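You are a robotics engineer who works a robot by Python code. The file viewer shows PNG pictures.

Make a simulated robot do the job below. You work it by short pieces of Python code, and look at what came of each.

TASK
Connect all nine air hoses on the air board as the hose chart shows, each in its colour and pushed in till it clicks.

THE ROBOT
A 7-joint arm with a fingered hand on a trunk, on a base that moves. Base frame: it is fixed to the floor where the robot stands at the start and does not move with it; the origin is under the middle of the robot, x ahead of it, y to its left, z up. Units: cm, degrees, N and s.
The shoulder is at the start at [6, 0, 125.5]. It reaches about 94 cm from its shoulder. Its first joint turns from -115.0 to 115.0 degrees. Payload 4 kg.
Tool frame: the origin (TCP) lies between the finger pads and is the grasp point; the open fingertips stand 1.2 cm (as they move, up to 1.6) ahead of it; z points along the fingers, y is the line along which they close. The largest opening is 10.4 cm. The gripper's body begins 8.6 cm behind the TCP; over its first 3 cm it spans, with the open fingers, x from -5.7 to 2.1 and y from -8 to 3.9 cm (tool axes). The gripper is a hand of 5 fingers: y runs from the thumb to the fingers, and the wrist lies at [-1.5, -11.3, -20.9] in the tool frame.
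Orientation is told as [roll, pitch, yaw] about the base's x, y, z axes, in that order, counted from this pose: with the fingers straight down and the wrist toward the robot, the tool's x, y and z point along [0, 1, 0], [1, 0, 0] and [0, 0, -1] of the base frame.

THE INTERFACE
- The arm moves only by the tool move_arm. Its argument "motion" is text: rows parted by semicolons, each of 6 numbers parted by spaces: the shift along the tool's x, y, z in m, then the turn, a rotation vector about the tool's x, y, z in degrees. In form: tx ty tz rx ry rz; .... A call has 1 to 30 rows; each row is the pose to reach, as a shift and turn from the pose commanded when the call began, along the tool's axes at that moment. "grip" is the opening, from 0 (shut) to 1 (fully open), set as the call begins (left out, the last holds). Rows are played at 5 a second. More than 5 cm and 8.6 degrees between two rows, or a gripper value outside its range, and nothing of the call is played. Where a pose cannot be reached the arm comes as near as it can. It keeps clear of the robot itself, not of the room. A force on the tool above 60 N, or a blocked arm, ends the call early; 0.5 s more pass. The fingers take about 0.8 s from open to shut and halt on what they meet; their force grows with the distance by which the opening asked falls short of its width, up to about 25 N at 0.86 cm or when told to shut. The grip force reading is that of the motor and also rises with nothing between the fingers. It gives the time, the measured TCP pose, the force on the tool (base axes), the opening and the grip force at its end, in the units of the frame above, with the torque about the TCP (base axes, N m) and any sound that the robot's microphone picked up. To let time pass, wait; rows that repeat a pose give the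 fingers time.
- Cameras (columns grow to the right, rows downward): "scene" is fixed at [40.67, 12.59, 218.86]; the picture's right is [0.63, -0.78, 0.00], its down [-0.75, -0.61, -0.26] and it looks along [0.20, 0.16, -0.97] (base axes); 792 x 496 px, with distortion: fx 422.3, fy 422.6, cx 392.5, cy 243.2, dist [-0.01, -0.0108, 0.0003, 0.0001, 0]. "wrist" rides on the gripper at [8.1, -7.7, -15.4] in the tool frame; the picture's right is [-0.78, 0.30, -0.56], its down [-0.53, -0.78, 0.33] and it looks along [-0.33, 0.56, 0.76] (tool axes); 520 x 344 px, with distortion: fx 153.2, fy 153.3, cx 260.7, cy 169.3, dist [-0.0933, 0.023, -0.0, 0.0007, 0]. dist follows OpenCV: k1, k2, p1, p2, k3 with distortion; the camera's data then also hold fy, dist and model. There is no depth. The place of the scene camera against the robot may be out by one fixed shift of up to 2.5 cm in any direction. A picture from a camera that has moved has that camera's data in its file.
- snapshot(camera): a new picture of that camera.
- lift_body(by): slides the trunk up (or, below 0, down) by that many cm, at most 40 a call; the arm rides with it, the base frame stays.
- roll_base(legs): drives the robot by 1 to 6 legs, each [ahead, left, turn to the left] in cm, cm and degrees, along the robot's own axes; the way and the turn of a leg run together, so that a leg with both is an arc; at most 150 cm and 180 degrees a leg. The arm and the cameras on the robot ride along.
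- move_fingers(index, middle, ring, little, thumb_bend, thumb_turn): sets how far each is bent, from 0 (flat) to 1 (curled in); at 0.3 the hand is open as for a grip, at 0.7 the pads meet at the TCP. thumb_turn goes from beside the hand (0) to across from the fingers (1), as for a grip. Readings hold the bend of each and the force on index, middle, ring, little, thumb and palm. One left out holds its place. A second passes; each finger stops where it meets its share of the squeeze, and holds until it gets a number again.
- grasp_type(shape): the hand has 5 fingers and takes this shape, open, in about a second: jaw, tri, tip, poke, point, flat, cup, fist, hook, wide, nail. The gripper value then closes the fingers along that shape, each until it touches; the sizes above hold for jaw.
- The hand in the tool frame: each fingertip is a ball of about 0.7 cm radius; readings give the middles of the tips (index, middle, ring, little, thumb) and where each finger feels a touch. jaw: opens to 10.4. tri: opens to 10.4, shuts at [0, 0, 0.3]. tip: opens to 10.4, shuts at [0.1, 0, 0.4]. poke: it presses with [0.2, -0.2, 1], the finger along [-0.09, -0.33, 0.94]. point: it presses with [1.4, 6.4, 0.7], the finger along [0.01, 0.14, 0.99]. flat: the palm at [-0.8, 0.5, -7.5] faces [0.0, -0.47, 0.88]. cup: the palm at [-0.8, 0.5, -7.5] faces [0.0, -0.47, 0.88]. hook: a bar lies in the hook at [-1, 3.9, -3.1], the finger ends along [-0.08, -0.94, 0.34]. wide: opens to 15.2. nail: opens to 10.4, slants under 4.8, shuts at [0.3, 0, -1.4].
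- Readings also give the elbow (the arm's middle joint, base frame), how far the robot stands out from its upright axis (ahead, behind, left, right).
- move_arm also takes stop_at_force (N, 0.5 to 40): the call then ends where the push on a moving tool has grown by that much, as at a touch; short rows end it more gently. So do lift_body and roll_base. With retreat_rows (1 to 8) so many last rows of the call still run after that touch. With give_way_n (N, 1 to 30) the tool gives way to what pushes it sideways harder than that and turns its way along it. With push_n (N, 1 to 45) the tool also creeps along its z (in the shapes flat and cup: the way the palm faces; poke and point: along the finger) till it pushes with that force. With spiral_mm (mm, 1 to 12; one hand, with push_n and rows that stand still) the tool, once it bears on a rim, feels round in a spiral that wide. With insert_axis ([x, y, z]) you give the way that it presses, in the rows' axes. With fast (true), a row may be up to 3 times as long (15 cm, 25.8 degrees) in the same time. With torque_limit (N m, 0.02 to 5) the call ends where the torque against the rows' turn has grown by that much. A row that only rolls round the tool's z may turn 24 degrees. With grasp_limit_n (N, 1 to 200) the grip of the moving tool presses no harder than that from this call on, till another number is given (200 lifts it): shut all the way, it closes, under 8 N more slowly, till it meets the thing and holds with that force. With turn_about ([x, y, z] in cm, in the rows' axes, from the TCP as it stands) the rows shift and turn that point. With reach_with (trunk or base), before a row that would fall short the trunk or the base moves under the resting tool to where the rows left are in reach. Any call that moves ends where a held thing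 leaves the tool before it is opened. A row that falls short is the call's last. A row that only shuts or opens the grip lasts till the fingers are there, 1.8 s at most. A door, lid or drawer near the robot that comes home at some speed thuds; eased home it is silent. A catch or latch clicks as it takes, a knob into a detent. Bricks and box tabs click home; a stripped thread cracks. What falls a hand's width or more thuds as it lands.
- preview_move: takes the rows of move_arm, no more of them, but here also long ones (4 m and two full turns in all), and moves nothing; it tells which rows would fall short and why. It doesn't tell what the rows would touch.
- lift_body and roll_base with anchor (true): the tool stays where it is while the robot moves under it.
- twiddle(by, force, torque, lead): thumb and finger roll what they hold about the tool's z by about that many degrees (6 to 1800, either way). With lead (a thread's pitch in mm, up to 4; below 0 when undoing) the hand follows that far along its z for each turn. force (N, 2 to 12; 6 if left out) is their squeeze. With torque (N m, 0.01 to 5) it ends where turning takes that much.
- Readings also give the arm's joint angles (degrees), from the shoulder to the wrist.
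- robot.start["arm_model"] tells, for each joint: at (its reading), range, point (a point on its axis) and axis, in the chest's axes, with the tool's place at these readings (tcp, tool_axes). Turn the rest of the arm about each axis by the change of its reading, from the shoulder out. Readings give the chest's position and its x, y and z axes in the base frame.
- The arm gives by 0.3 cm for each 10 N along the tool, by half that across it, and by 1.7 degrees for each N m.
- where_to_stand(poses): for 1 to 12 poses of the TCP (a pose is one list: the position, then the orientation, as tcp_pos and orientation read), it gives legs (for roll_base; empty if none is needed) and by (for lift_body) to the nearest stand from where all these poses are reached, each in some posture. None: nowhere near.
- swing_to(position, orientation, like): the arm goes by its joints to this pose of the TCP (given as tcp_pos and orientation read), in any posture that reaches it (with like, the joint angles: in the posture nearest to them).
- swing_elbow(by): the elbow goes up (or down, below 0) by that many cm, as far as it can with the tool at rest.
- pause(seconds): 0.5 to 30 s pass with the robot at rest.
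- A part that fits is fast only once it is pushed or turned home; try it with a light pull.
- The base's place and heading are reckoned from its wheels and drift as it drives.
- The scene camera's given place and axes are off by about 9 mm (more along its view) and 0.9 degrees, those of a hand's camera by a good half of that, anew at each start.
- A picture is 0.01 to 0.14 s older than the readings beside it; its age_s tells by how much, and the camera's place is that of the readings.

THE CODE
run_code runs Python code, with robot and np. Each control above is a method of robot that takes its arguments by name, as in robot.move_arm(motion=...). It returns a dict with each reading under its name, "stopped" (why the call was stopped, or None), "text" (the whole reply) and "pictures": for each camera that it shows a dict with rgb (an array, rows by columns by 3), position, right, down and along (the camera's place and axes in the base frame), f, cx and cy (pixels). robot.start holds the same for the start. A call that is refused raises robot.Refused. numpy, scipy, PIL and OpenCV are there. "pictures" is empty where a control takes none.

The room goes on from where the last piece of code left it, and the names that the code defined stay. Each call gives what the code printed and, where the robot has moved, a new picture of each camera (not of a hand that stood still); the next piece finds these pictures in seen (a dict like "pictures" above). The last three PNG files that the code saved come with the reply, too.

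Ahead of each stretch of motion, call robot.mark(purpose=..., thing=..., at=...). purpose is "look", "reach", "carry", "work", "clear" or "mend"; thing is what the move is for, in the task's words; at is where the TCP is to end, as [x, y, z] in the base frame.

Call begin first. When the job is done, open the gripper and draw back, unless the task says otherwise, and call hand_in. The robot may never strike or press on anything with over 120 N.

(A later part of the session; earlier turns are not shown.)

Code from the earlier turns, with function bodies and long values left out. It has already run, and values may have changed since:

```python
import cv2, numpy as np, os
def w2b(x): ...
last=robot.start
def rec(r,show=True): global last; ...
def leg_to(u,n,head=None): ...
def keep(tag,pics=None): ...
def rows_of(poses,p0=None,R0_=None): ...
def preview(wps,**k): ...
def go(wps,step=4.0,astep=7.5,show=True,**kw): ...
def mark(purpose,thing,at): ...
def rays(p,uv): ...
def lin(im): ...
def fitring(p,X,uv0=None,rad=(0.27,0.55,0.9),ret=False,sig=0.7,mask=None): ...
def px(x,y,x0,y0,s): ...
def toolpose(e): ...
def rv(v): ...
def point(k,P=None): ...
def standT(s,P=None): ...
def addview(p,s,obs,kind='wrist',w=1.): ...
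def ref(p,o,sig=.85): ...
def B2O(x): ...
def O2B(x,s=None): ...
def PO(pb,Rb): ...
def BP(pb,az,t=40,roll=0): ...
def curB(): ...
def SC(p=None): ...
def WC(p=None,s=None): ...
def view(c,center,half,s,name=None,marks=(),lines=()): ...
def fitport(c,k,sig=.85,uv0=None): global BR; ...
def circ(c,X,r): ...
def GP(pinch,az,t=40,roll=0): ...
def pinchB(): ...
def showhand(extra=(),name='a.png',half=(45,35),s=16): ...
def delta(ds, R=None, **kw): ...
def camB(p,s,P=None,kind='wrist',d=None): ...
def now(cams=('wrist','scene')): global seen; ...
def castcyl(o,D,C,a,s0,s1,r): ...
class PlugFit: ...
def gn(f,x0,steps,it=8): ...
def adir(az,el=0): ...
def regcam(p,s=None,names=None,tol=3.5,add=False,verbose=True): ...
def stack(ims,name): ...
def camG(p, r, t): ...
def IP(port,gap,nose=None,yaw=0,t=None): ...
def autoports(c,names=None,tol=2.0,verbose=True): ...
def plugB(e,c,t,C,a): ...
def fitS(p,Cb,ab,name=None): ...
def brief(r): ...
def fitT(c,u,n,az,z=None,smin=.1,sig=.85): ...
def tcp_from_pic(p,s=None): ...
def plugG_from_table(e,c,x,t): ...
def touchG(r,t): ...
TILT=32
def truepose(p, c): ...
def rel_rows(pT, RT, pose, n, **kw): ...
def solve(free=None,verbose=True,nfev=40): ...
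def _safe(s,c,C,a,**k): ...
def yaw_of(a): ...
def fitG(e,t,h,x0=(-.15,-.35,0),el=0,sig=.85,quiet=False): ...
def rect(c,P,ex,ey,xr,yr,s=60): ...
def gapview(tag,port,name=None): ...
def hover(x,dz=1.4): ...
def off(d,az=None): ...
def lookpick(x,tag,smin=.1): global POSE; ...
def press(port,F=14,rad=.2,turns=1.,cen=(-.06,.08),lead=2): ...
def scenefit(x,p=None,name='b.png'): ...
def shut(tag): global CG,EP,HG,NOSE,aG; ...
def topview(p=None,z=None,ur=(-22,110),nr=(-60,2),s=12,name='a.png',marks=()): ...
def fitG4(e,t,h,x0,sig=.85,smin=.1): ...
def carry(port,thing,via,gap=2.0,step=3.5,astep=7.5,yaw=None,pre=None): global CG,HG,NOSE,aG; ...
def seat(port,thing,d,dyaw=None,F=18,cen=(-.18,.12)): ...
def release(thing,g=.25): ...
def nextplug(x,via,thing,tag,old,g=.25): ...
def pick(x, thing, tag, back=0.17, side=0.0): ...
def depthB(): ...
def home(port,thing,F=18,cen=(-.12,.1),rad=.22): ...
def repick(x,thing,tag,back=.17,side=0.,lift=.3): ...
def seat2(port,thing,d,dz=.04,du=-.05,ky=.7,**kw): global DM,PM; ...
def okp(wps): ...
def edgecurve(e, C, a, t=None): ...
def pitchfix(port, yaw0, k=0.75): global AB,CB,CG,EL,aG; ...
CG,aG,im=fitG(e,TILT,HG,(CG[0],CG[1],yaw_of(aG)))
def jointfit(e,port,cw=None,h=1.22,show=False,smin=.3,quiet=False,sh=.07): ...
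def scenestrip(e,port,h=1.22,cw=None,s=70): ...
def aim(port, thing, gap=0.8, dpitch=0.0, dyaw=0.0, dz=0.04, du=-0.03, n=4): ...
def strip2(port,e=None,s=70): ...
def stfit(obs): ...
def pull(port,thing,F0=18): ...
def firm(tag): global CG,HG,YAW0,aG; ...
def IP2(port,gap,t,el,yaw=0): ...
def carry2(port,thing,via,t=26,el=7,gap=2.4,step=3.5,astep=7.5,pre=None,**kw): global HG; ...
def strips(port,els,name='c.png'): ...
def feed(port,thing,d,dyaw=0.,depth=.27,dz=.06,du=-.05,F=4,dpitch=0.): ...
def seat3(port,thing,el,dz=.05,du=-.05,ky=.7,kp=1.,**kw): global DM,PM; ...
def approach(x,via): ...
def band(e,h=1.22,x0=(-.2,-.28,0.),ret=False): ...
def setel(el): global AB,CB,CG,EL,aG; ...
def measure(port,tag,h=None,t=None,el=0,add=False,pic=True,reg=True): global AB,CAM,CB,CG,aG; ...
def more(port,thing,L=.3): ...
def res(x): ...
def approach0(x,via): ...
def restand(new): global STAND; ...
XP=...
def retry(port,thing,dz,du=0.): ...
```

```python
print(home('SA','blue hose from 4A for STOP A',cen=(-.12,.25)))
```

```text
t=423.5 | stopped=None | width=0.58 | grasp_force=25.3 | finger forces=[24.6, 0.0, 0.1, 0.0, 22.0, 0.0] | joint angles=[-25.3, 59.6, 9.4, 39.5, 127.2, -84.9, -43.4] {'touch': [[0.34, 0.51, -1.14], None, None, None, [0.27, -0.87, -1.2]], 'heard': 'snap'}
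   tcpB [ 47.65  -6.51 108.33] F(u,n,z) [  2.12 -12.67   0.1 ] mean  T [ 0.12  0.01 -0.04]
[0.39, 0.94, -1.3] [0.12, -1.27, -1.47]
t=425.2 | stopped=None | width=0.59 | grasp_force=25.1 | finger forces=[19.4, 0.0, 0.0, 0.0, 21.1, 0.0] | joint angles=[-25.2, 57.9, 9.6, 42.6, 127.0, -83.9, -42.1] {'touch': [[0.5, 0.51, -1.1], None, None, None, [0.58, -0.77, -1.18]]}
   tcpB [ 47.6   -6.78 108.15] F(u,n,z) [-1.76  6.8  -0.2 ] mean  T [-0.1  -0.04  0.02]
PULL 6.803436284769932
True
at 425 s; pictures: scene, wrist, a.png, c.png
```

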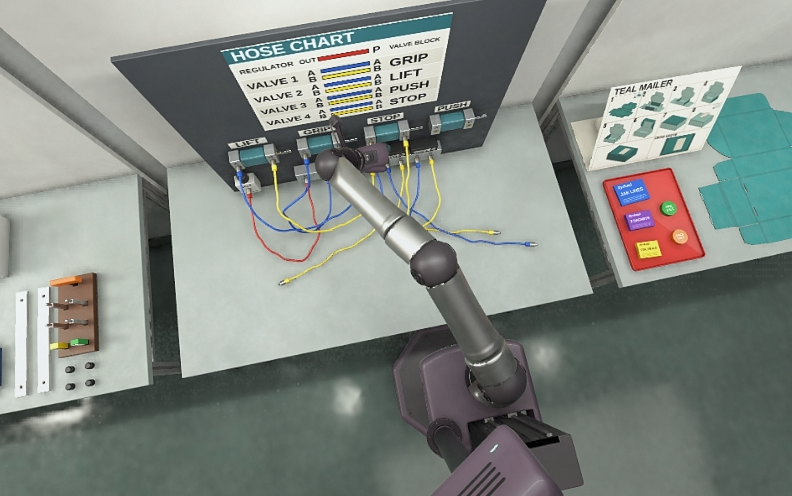

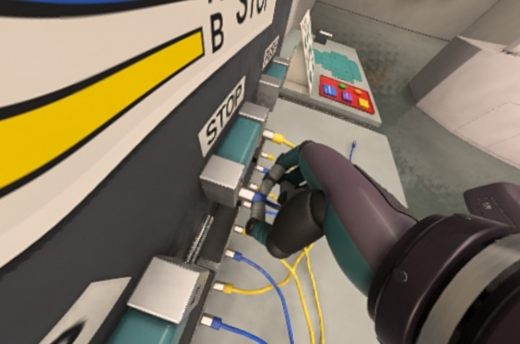

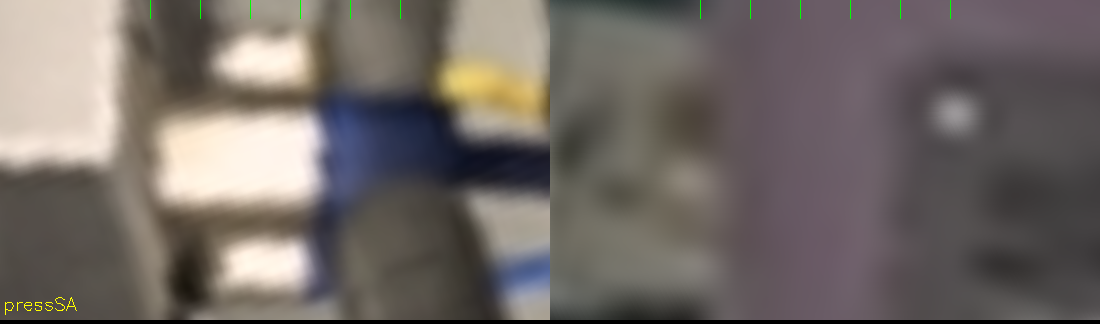

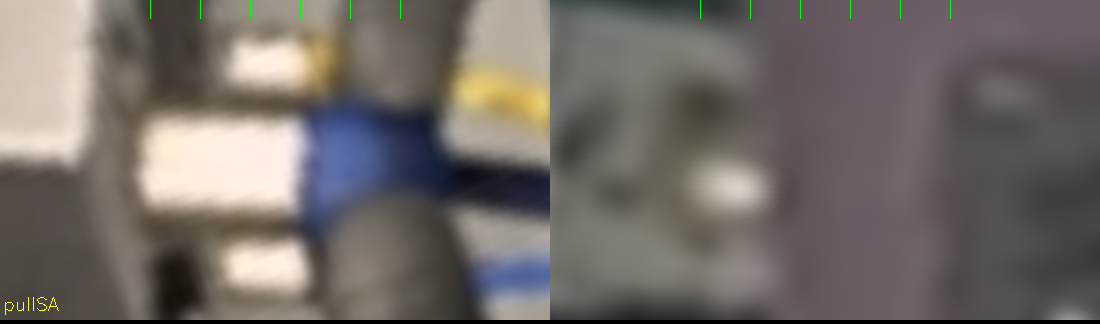

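```python
x,im=scenefit([91.9,-38.1,-102]);print(x)
via=[GP((66,-30,112),-35,TILT),GP((87,-37,100),-85,TILT)]
XP=nextplug(x,via,'blue hose from 3A for PUSH A','hovB2R','blue hose in STOP A',g=.24)
print(XP,O2B(np.array(last['elbow'])));topview(name='b.png');
```

```text
scene fit [  91.69  -38.02 -105.55] rms 10.6
[  91.69  -38.02 -105.55]
20 every row is in reach
fingertips at the last pose, as now bent (base frame): [[95.0, -0.8, 88.1], [93.9, 2.7, 91.3], [93.1, 4.2, 91.0], [92.5, 5.4, 90.8], [96.8, 0.5, 88.3]]
t=431.7 | stopped=None | width=2.6 | grasp_force=0.1 | finger forces=[0.0, 0.0, 0.0, 0.0, 0.1, 0.0] | joint angles=[21.8, 61.0, 6.1, 80.0, 148.2, -82.7, 25.7] {}
   tcpB [ 92.02 -38.44  86.91] F(u,n,z) [ 0.61 -0.28  0.2 ] mean  T [-0.01 -0.01 -0.01]
   miss [-0.02 -0.08  0.17] 0.46
on table [  91.93  -37.86 -105.81] rms 5.5
pinch [ 91.54 -37.99  87.95]
[  91.93  -37.86 -105.81] [ 78.48 -45.88 130.89]
at 432 s; pictures: scene, wrist, a.png, b.png
```

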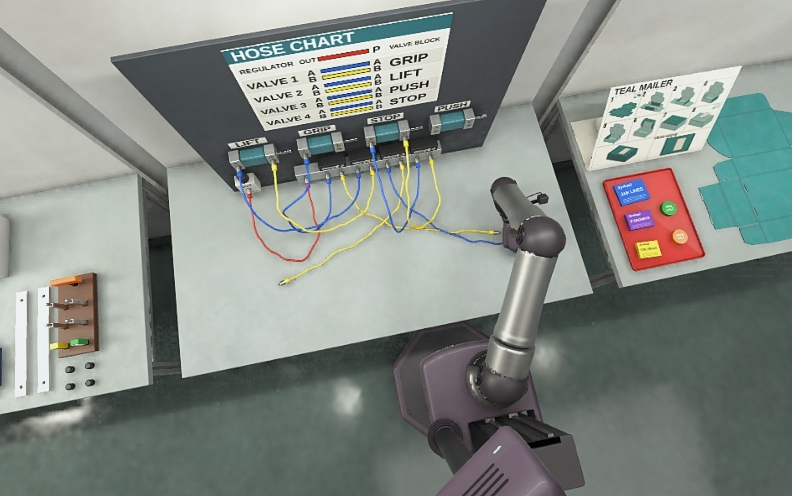

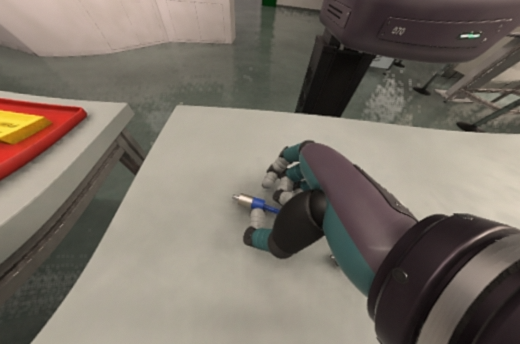

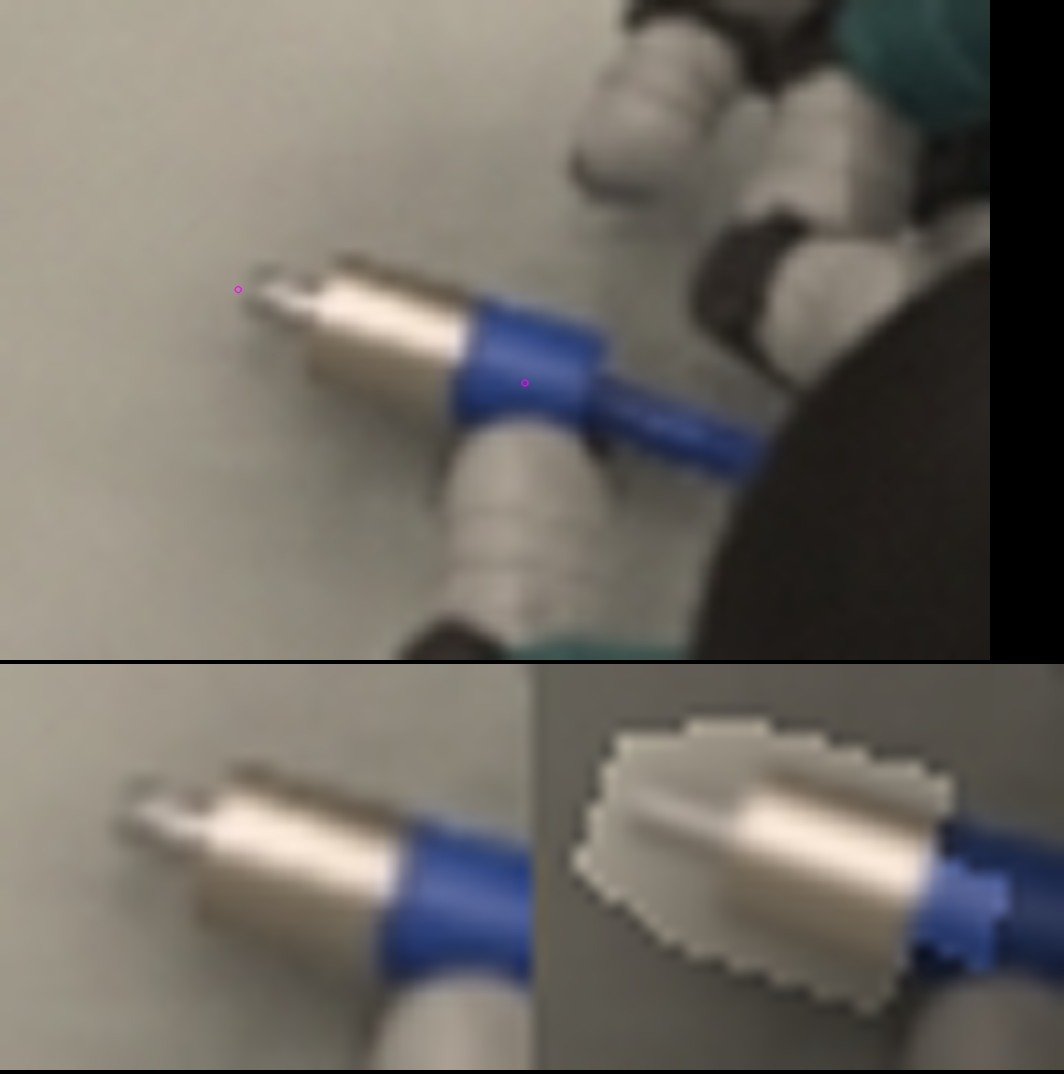

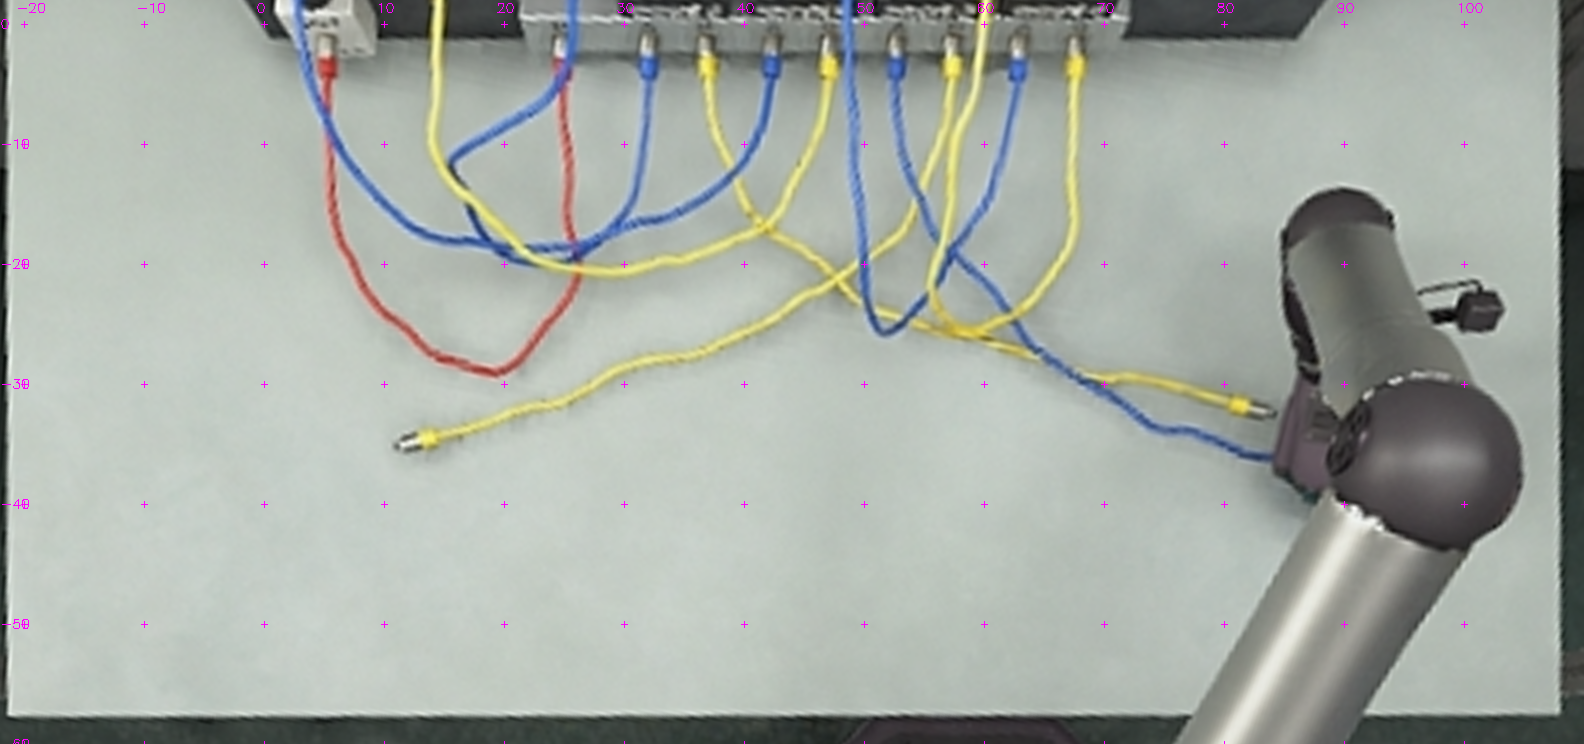

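```python
if pick(XP,'blue hose from 3A for PUSH A','gripB2R'):
    YAW0=yaw_of(aG)
    d=carry2('PA','blue hose from 3A for PUSH A',[BP((85,-34,99),-78,TILT),BP((74,-28,108),-34,TILT),BP((67.5,-18.5,109.5),-4,30)],t=27.5,el=6,grasp_limit_n=25)
    if d is not None: strips('PA',(0,5,10))
print(O2B(np.array(last['elbow'])))
```

```text
corr [ 0.23  0.18 -1.18  0.23 -0.25 -0.2 ]
t=433.3 | stopped=None | width=2.5 | grasp_force=0.0 | finger forces=[1.9, 0.0, 0.1, 0.1, 0.8, 0.1] | joint angles=[21.7, 62.8, 5.9, 79.0, 147.7, -81.6, 26.5] {'touch': [[-0.26, 2.24, -0.82], None, None, None, [-0.14, -2.32, -0.72]]}
   tcpB [ 92.1  -38.17  85.45] F(u,n,z) [-0.58 -0.72  2.7 ] mean [-0.5   0.14  4.84] T [-0.    0.04 -0.03]
t=434.6 | stopped=None | width=0.87 | grasp_force=7.0 | finger forces=[6.8, 0.1, 0.3, 0.1, 5.5, 0.0] | joint angles=[21.7, 62.9, 5.9, 79.0, 147.7, -81.6, 26.5] {'touch': [[0.11, 0.69, -1.21], None, None, None, [0.19, -0.77, -1.51]]}
   tcpB [ 92.1  -38.19  85.42] F(u,n,z) [ 0.19 -0.87  1.6 ] mean [0.01 0.13 2.73] T [-0.03  0.03  0.02]
touchG [-0.04 -0.59  1.23] [0.35, 0.99, -1.3] [0.17, -1.41, -1.6]
h 1.1799999999999926 1.1914166502038563
in hand C [-0.28 -0.24  1.19] yaw 1.1 nose [-0.34  2.99  1.19] rms 7.8
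18 every row is in reach
fingertips at the last pose, as now bent (base frame): [[94.8, 36.6, 109.5], [92.2, 35.4, 112.1], [90.6, 34.2, 112.1], [89.8, 33.3, 112.1], [92.8, 38.0, 109.6]]
t=439.3 | stopped=None | width=0.66 | grasp_force=11.0 | finger forces=[10.4, 0.0, 0.1, 0.0, 10.5, 0.0] | joint angles=[3.5, 41.9, 25.9, 75.6, 112.4, -68.1, -37.2] {'touch': [[0.41, 0.5, -1.2], None, None, None, [0.34, -0.73, -1.31]]}
   tcpB [ 66.98 -10.03 108.15] F(u,n,z) [ 0.94 -0.53 -0.4 ] mean  T [ 0.03 -0.04  0.01]
   miss [0.26 0.07 0.07] 0.21
touchG [-0.11 -0.35  1.26]
PA [-0.    0.54] 4.4 ok; PB [0.01 0.07] 6.5 REJ; 
   reg d [ 0.04  0.02  0.02  0.01 -0.03 -0.  ] rms 0.01 1
band [-0.23 -0.25  2.85] yaw 2.5 pitch -4.3 nose [ 66.53  -7.09 109.04]
port-nose [-0.01  2.47  0.34]
apparent turn since grip 1.8
band [-0.23 -0.25  2.85] yaw 2.5 pitch -4.3 nose [ 66.53  -7.09 109.04]
band [-0.23 -0.21  2.85] yaw 4.7 pitch 0.8 nose [ 66.41  -7.05 109.33]
band [-0.23 -0.17  2.85] yaw 7.0 pitch 6.0 nose [ 66.28  -7.04 109.61]
[ 68.23 -50.69 140.05]
at 439 s; pictures: scene, wrist, b.png, a.png, c.png
```

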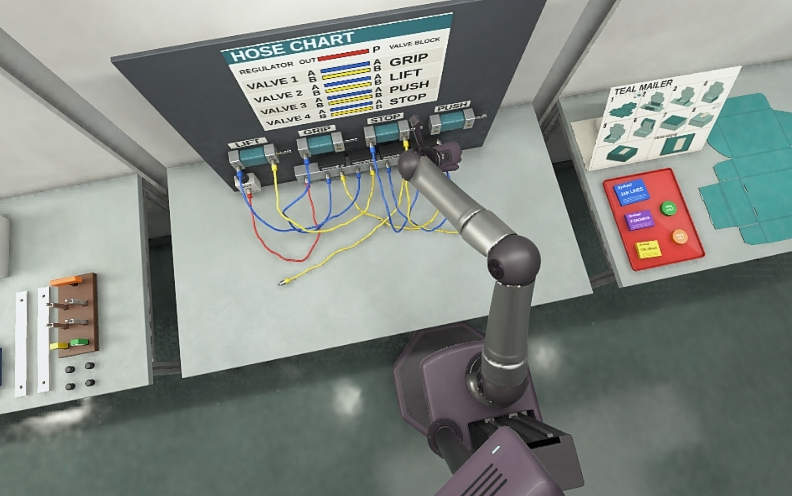

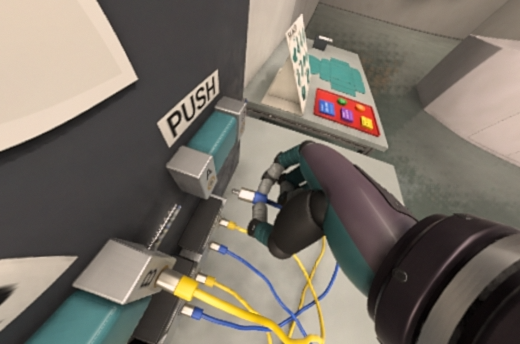

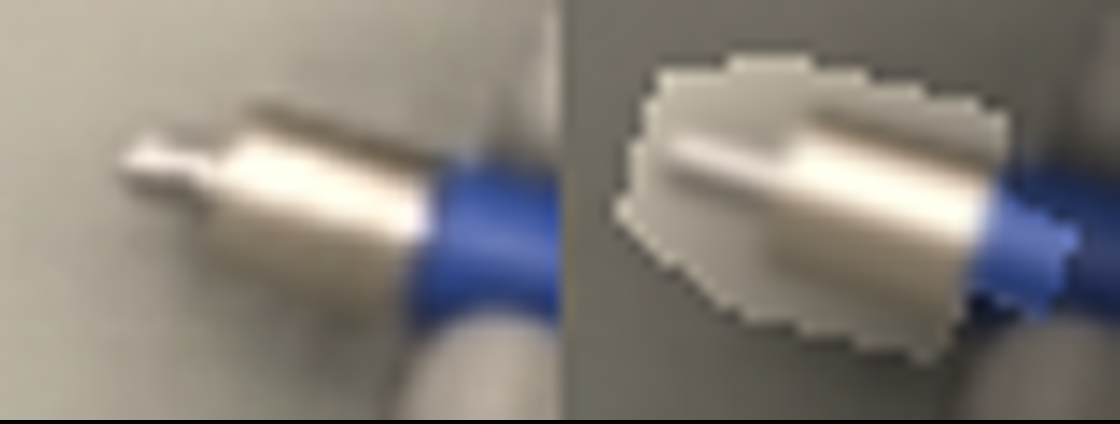

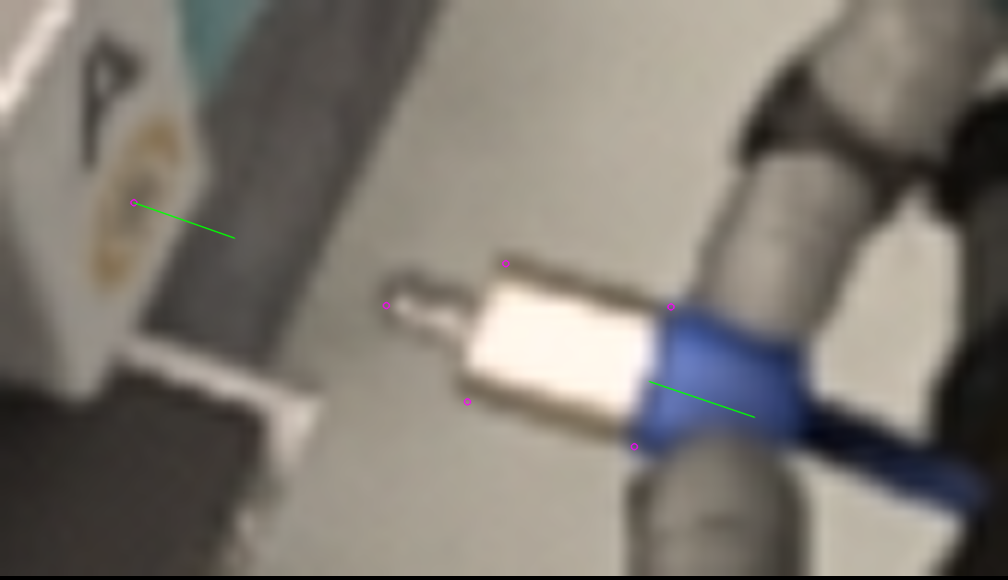

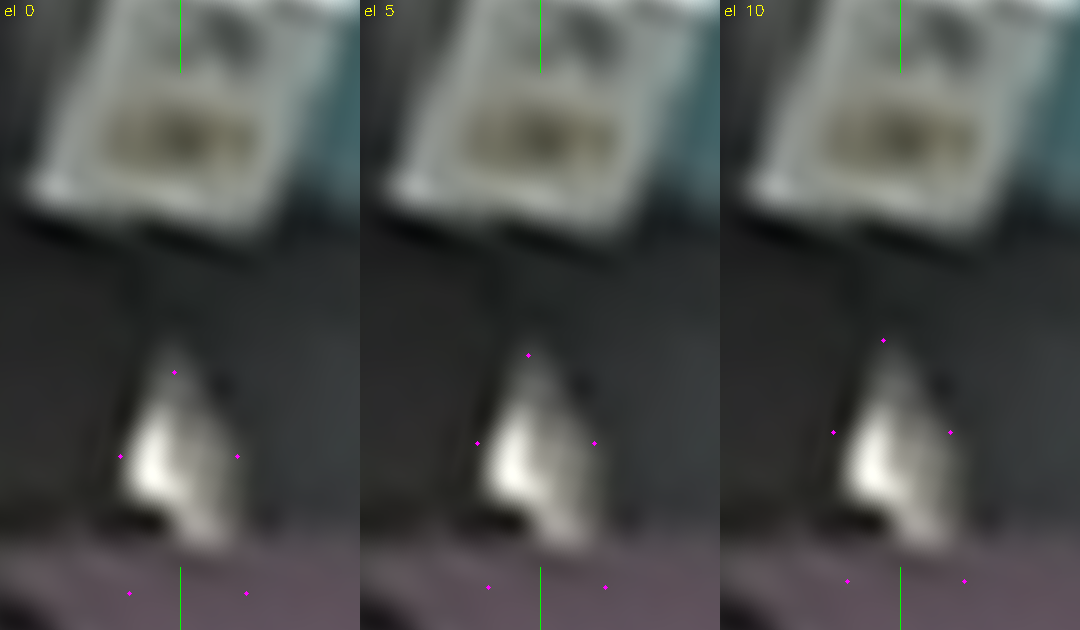

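```python
print(seat3('PA','blue hose from 3A for PUSH A',3.0,kp=.7,ky=.7,dz=0.))
```

```text
band [-0.23 -0.22  2.85] yaw 3.8 pitch -1.3 nose [ 66.46  -7.06 109.21]
d [0.06 2.44 0.17] tilt 27.6 dpitch 0.9
t=441.9 | stopped=stopped in row 7: the force on the tool changed by as much as was aske | width=0.55 | grasp_force=22.1 | finger forces=[19.1, 0.0, 0.0, 0.0, 20.8, 0.1] | joint angles=[1.6, 46.6, 25.3, 67.5, 112.3, -71.1, -38.0] {'touch': [[0.26, 0.56, -1.08], None, None, None, [0.39, -0.82, -1.09]]}
   tcpB [ 66.7   -7.41 108.16] F(u,n,z) [-1.05  0.82 -0.6 ] mean  T [-0.01 -0.02  0.05]
depth 0.18 Fn -0.8 net 0.18
t=444.2 | stopped=None | width=0.56 | grasp_force=25.1 | finger forces=[23.9, 0.0, 0.0, 0.1, 24.3, 0.0] | joint angles=[1.0, 48.6, 25.3, 63.7, 112.3, -72.2, -39.6] {'touch': [[0.24, 0.44, -1.1], None, None, None, [0.31, -0.89, -1.17]], 'heard': 'snap'}
   tcpB [ 66.78  -6.5  108.34] F(u,n,z) [ -0.11 -12.93  -0.1 ] mean  T [ 0.17  0.01 -0.01]
[0.26, 0.91, -1.37] [0.12, -1.24, -1.64]
t=445.3 | stopped=None | width=0.54 | grasp_force=25.5 | finger forces=[21.4, 0.0, 0.0, 0.1, 22.7, 0.0] | joint angles=[1.4, 47.5, 25.4, 65.6, 112.1, -71.5, -38.7] {'touch': [[0.35, 0.52, -1.03], None, None, None, [0.4, -0.77, -1.21]]}
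   tcpB [ 66.7   -6.62 108.13] F(u,n,z) [-1.29  7.18  0.  ] mean  T [-0.07 -0.01  0.01]
PULL 7.179792605968821
True
at 445 s; pictures: scene, wrist, a.png, c.png
```

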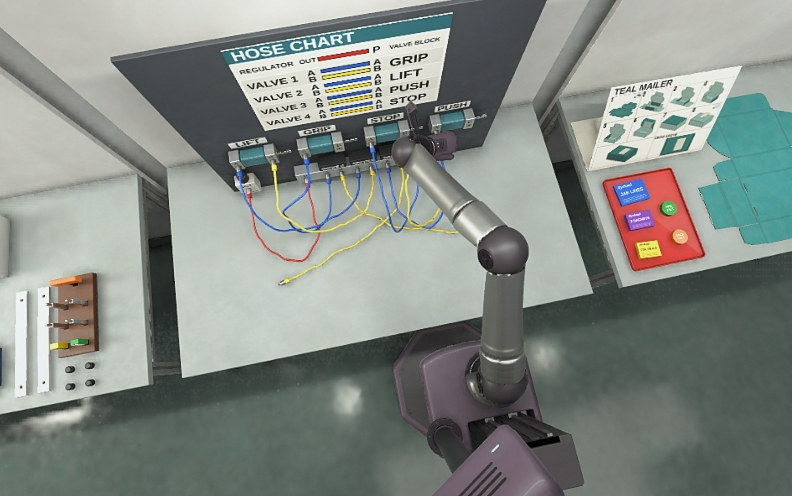

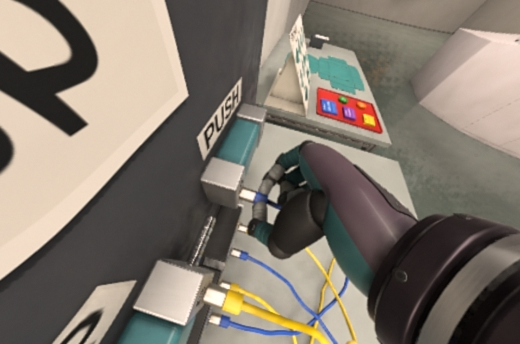

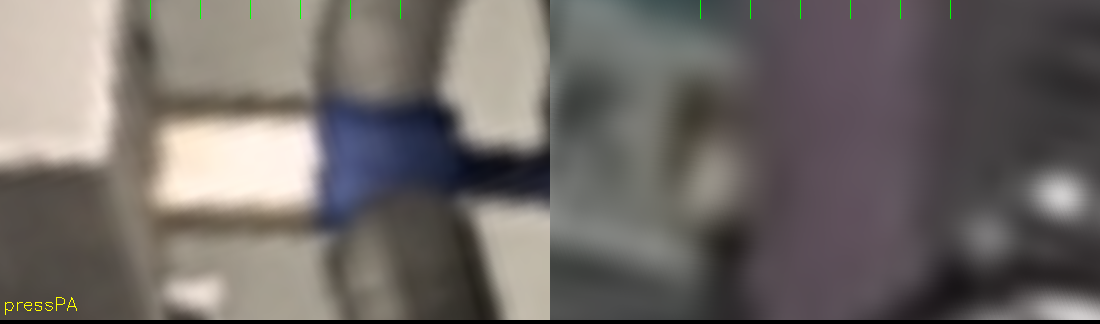

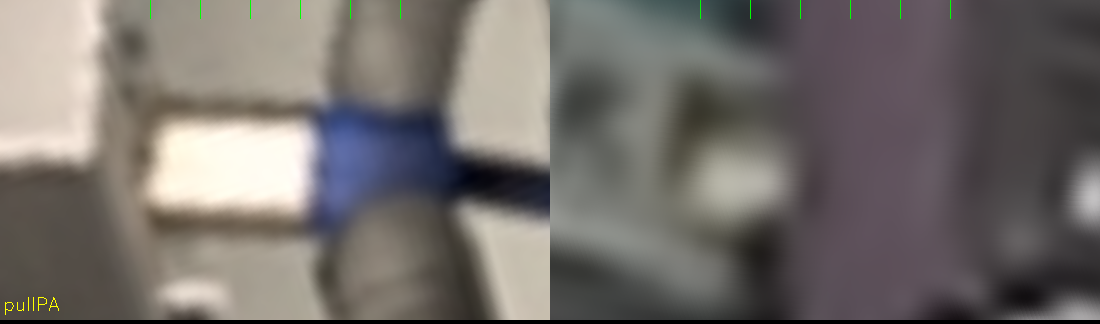

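```python
x,im=scenefit([13.6,-34.6,103]);print(x)
release('blue hose in PUSH A',.24)
wps=[off((0,-1.5,2.5)),off((0,-8,4.5)),GP((57,-27,114),18,TILT)]
mark('clear','blue hose in PUSH A',wps[-1][0]);go(wps)
mark('reach','yellow hose from 3B for PUSH B',hover(x)[0])
r=rec(robot.roll_base(legs=[leg_to(54.5,-80.8)]))
print(w2b([*last['robot x, y, heading'][:2],0]))
restand(5)
wps=approach0(x,[GP((28,-35,107),62,TILT),GP((15.5,-35.5,97),95,TILT)]);pr=preview(wps)
if 'every row is in reach' in pr['text']:
    go(wps);XP=lookpick(x,'hovY3L');print(XP,O2B(np.array(last['elbow'])));topview(name='b.png');
```

```text
scene fit [ 13.81 -34.7  104.11] rms 9.6
[ 13.81 -34.7  104.11]
t=448.7 | stopped=None | width=2.59 | grasp_force=0.1 | finger forces=[0.0, 0.0, 0.0, 0.0, 0.0, 0.0] | joint angles=[4.1, 12.6, 35.7, 111.7, 114.1, -56.6, -29.4] {}
   tcpB [ 57.13 -26.64 112.73] F(u,n,z) [ 0.66  0.14 -0.3 ] mean  T [-0.01  0.02 -0.02]
   miss [ 0.06 -0.13 -0.01] 0.32
t=450.4 | stopped=None | width=2.56 | grasp_force=0.1 | finger forces=[0.0, 0.0, 0.1, 0.1, 0.0, 0.0] | joint angles=[4.2, 12.6, 35.7, 111.5, 114.5, -56.4, -29.8] {}
   tcpB [ 43.87 -26.86 112.75] F(u,n,z) [0.17 0.27 0.3 ] mean  T [-0.03 -0.01  0.  ]
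[ 54.42 -80.77   0.  ]
GB [-1.26  1.27] 3.2 ok; PB [ 3.78 -0.89] 10.6 REJ; 
[ 0.  -0.   0.1  0.   0.   0.1 -0.1 -0.1  0.6  0.2 -0.1] [-0.13  0.67 -0.93]
14 every row is in reach
fingertips at the last pose, as now bent (base frame): [[38.3, 53.9, 88.1], [39.8, 50.6, 90.4], [41.3, 49.5, 90.2], [42.4, 48.9, 90.1], [36.6, 50.2, 88.2]]
t=453.8 | stopped=None | width=2.56 | grasp_force=0.1 | finger forces=[0.0, 0.0, 0.1, 0.1, 0.0, 0.0] | joint angles=[-4.9, 62.5, 43.0, 107.1, 23.6, -27.8, -16.3] {}
   tcpB [ 13.23 -34.45  86.67] F(u,n,z) [0.39 0.31 0.6 ] mean  T [-0.   -0.01  0.  ]
   miss [-0.1   0.14 -0.07] 0.24
on table [ 13.94 -34.44 102.72] rms 8.4
pinch [ 13.7  -34.4   87.79]
[ 13.94 -34.44 102.72] [ 51.36 -43.19 130.02]
at 454 s; pictures: scene, wrist, a.png, b.png
```

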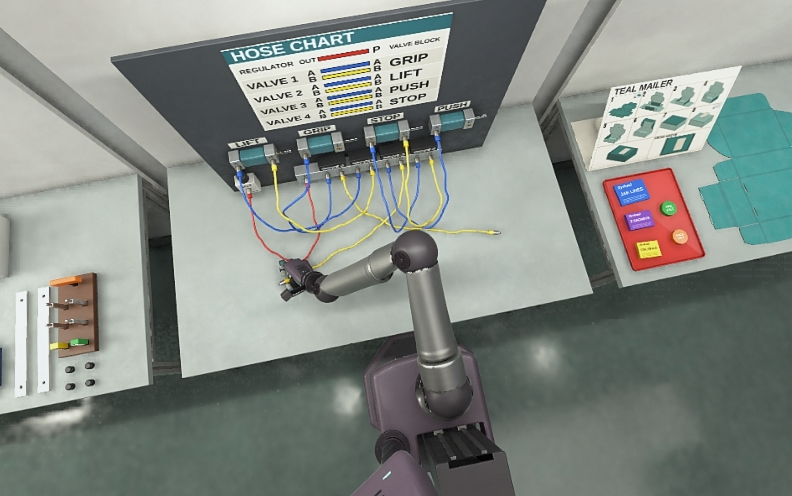

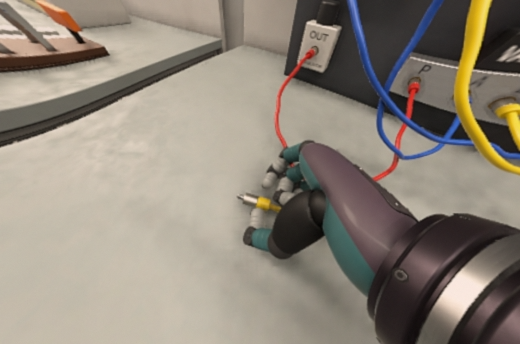

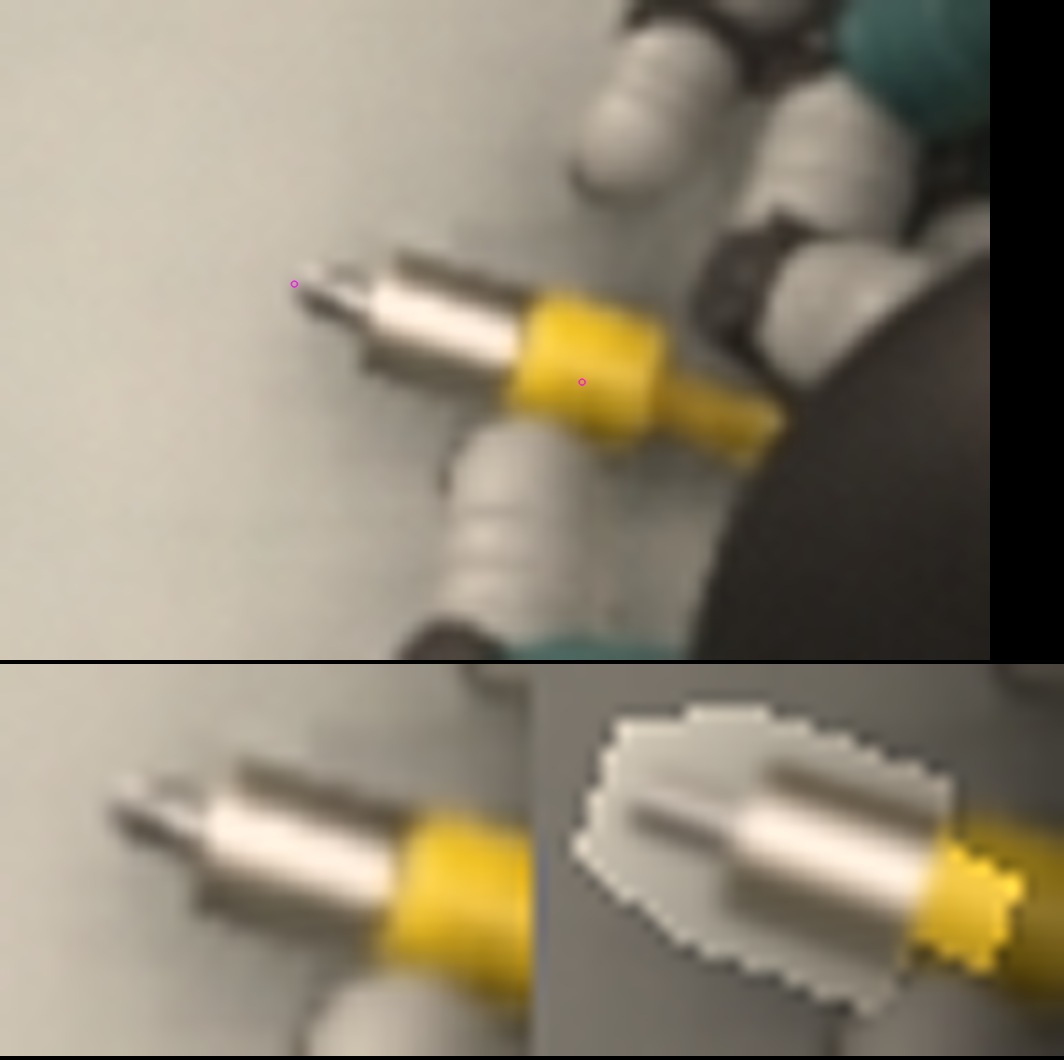

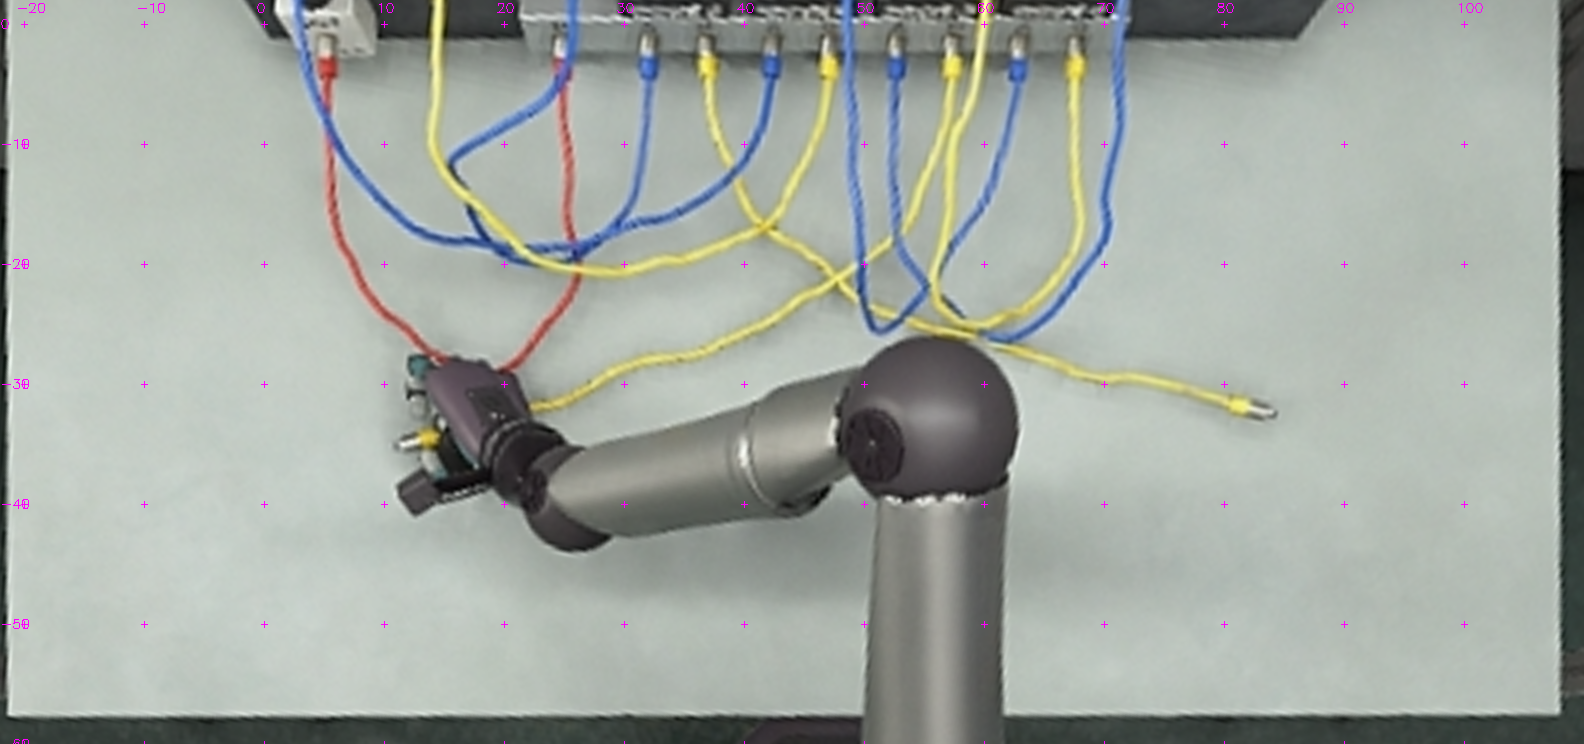

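```python
if pick(XP,'yellow hose from 3B for PUSH B','gripY3L'):
    YAW0=yaw_of(aG)
    d=carry2('PB','yellow hose from 3B for PUSH B',[BP((22,-40,96),88,TILT),BP((44,-41,102),48,TILT),BP((68,-33,107),6,TILT),BP((76,-19,109.5),-2,30)],t=27.5,el=6,grasp_limit_n=25)
    if d is not None: strips('PB',(0,5,10))
print(O2B(np.array(last['elbow'])))
```

```text
corr [ 0.41  0.01 -1.02  0.05 -0.15 -1.32]
t=455.9 | stopped=None | width=2.42 | grasp_force=0.0 | finger forces=[1.9, 0.0, 0.0, 0.0, 3.0, 0.1] | joint angles=[-5.1, 64.1, 42.5, 107.0, 23.0, -29.7, -15.8] {'touch': [[-0.27, 2.06, -0.8], None, None, None, [-0.16, -2.31, -0.65]]}
   tcpB [ 13.7  -34.42  85.52] F(u,n,z) [ 0.51 -1.9   6.4 ] mean [ 0.49 -1.43  6.19] T [ 0.04 -0.12 -0.1 ]
t=457.1 | stopped=None | width=0.84 | grasp_force=7.4 | finger forces=[6.9, 0.0, 0.1, 0.1, 5.8, 0.1] | joint angles=[-5.0, 64.1, 42.5, 107.1, 22.8, -29.7, -15.8] {'touch': [[0.23, 0.58, -1.27], None, None, None, [0.23, -0.78, -1.38]]}
   tcpB [ 13.69 -34.4   85.49] F(u,n,z) [-0.94 -0.11  2.2 ] mean [-0.26 -0.57  3.08] T [-0.01  0.    0.03]
touchG [-0.1  -0.51  1.25] [0.26, 1.02, -1.44] [0.3, -1.35, -1.44]
h 1.1099999999999994 1.1627725790904504
in hand C [-0.31 -0.3   1.16] yaw 2.3 nose [-0.44  2.93  1.16] rms 7.6
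27 every row is in reach
fingertips at the last pose, as now bent (base frame): [[102.1, 30.5, 109.2], [99.3, 29.3, 111.9], [97.9, 28.1, 111.7], [97.0, 27.1, 111.8], [100.2, 32.0, 109.3]]
t=463.1 | stopped=None | width=0.56 | grasp_force=11.6 | finger forces=[13.1, 0.0, 0.1, 0.0, 12.5, 0.1] | joint angles=[31.7, 44.1, 33.0, 74.7, 106.8, -54.0, -53.7] {'touch': [[0.17, 0.55, -1.17], None, None, None, [0.13, -0.77, -1.3]]}
   tcpB [ 76.83 -10.42 107.96] F(u,n,z) [-0.51 -0.8   0.2 ] mean  T [0.01 0.02 0.  ]
   miss [ 0.33 -0.38 -0.12] 0.36
touchG [-0.11 -0.53  1.13]
PB [-1.36 -1.07] 5.3 ok; 
   reg d [-0.03 -0.15 -0.05 -0.08  0.03 -0.02] rms 0.01 1
band [-0.25 -0.41  6.86] yaw 6.7 pitch -4.6 nose [ 75.99  -7.53 108.8 ]
port-nose [0.32 2.91 0.59]
apparent turn since grip 4.6
band [-0.25 -0.41  6.86] yaw 6.7 pitch -4.6 nose [ 75.99  -7.53 108.8 ]
band [-0.25 -0.37  6.86] yaw 8.8 pitch 0.5 nose [ 75.87  -7.5  109.08]
band [-0.25 -0.33  6.86] yaw 11.0 pitch 5.6 nose [ 75.75  -7.49 109.37]
[ 66.51 -53.99 139.15]
at 463 s; pictures: scene, wrist, b.png, a.png, c.png
```

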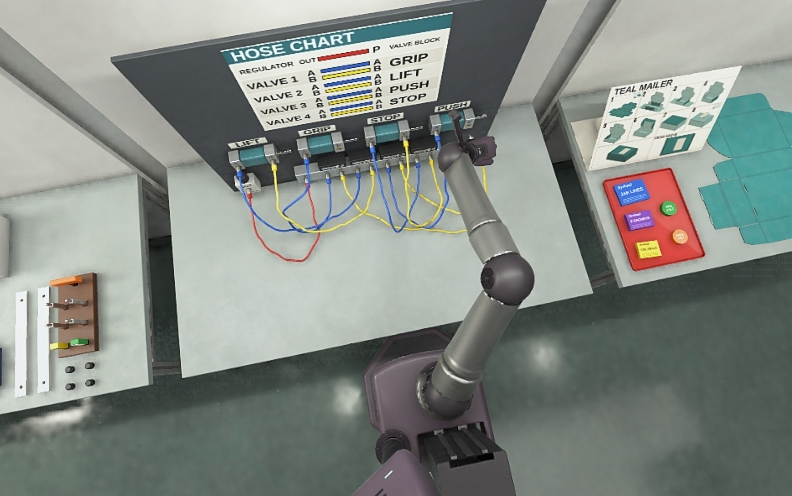

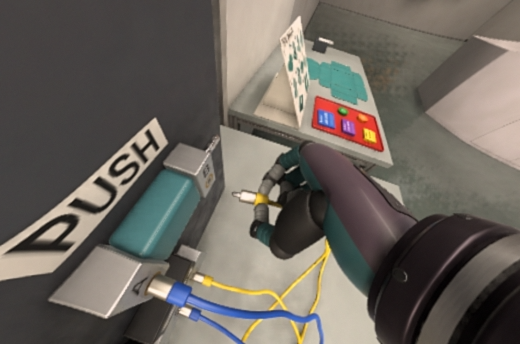

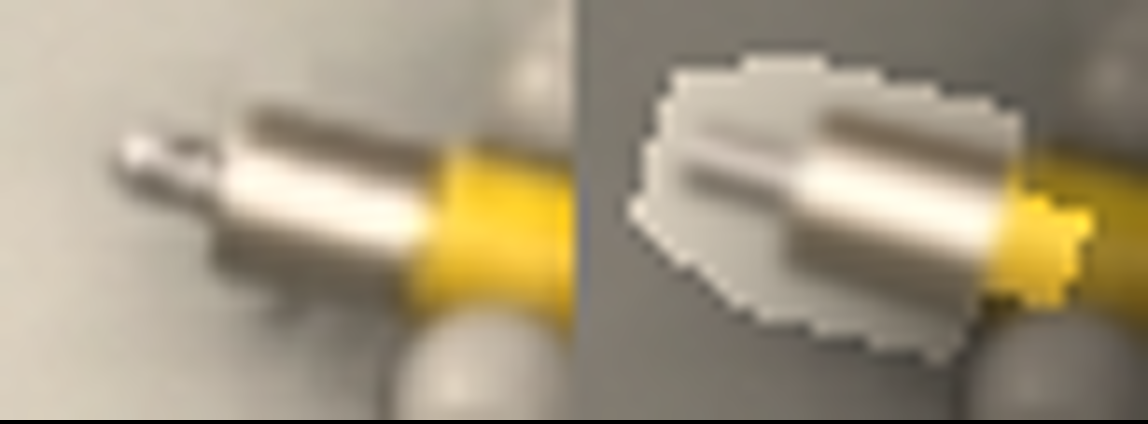

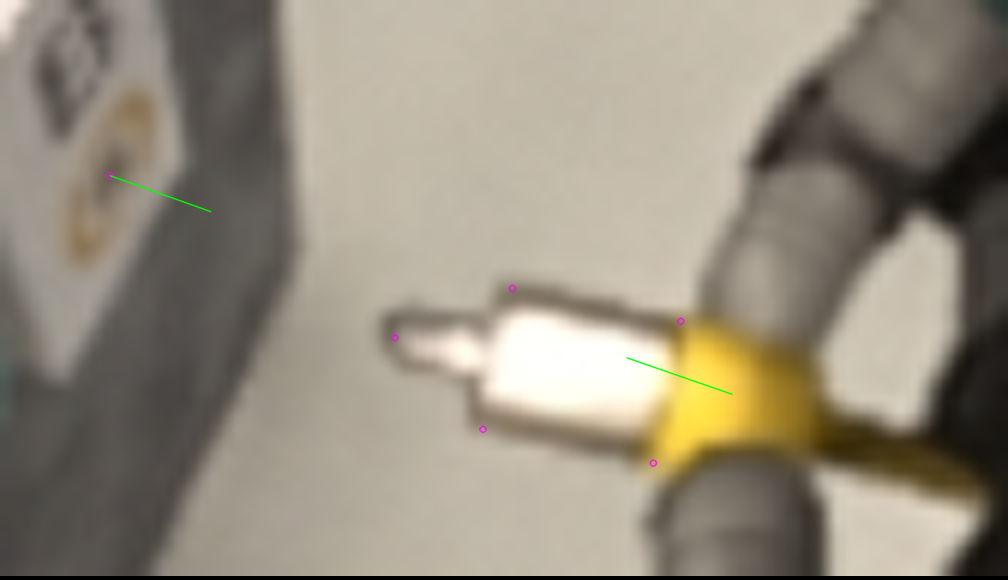

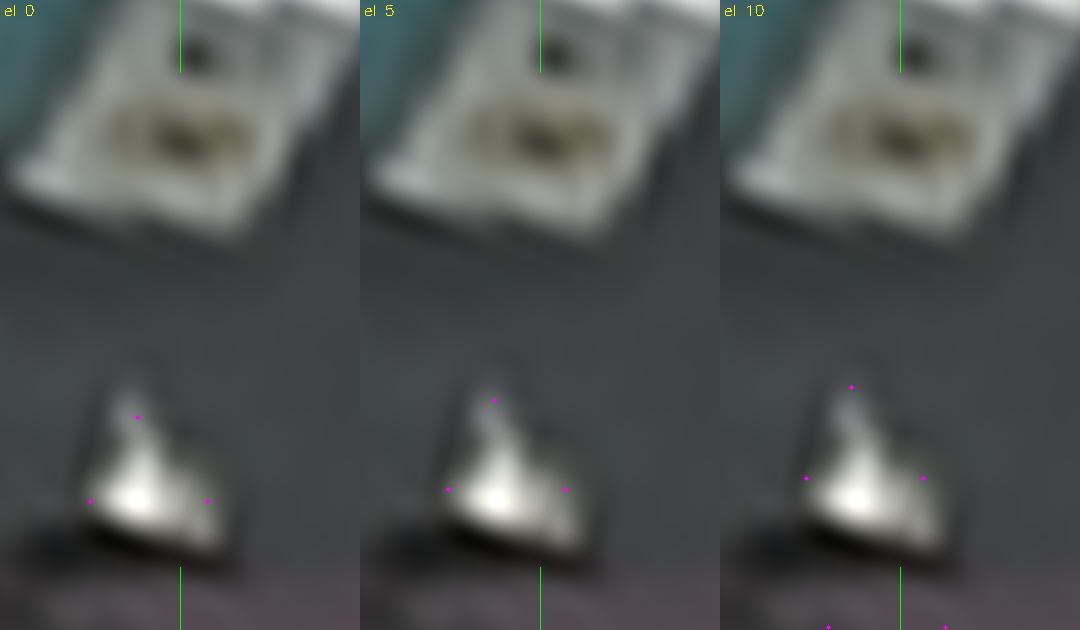

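```python
setel(5)
aim('PB','yellow hose from 3B for PUSH B',gap=1.7,dyaw=-6.5,dz=0.,du=0.)
d=measure('PB','nearPB',h=CG[2]);strips('PB',(0,5,10));print(touchG(last,TILT))
```

```text
band [-0.25 -0.37  6.86] yaw 8.8 pitch 0.5 nose [ 75.87  -7.5  109.08]
t=464.3 | stopped=None | width=0.56 | grasp_force=11.3 | finger forces=[12.9, 0.1, 0.0, 0.1, 12.4, 0.0] | joint angles=[28.1, 46.8, 31.8, 68.8, 107.8, -60.4, -50.8] {'touch': [[0.25, 0.49, -1.09], None, None, None, [0.16, -0.78, -1.27]]}
   tcpB [ 76.78  -9.13 108.21] F(u,n,z) [-0.51 -0.16 -0.4 ] mean  T [0.02 0.02 0.02]
PB [0.65 0.04] 13.0 REJ; 
band [-0.31 -0.41  5.47] yaw -1.0 pitch -4.5 nose [ 76.45  -6.27 109.01]
port-nose [-0.14  1.65  0.38]
band [-0.31 -0.41  5.47] yaw -1.0 pitch -4.5 nose [ 76.45  -6.27 109.01]
band [-0.31 -0.37  5.47] yaw 1.2 pitch 0.6 nose [ 76.33  -6.22 109.29]
band [-0.31 -0.33  5.47] yaw 3.3 pitch 5.8 nose [ 76.21  -6.2  109.58]
[-0.15 -0.45  1.11]
at 464 s; pictures: scene, wrist, a.png, c.png
```

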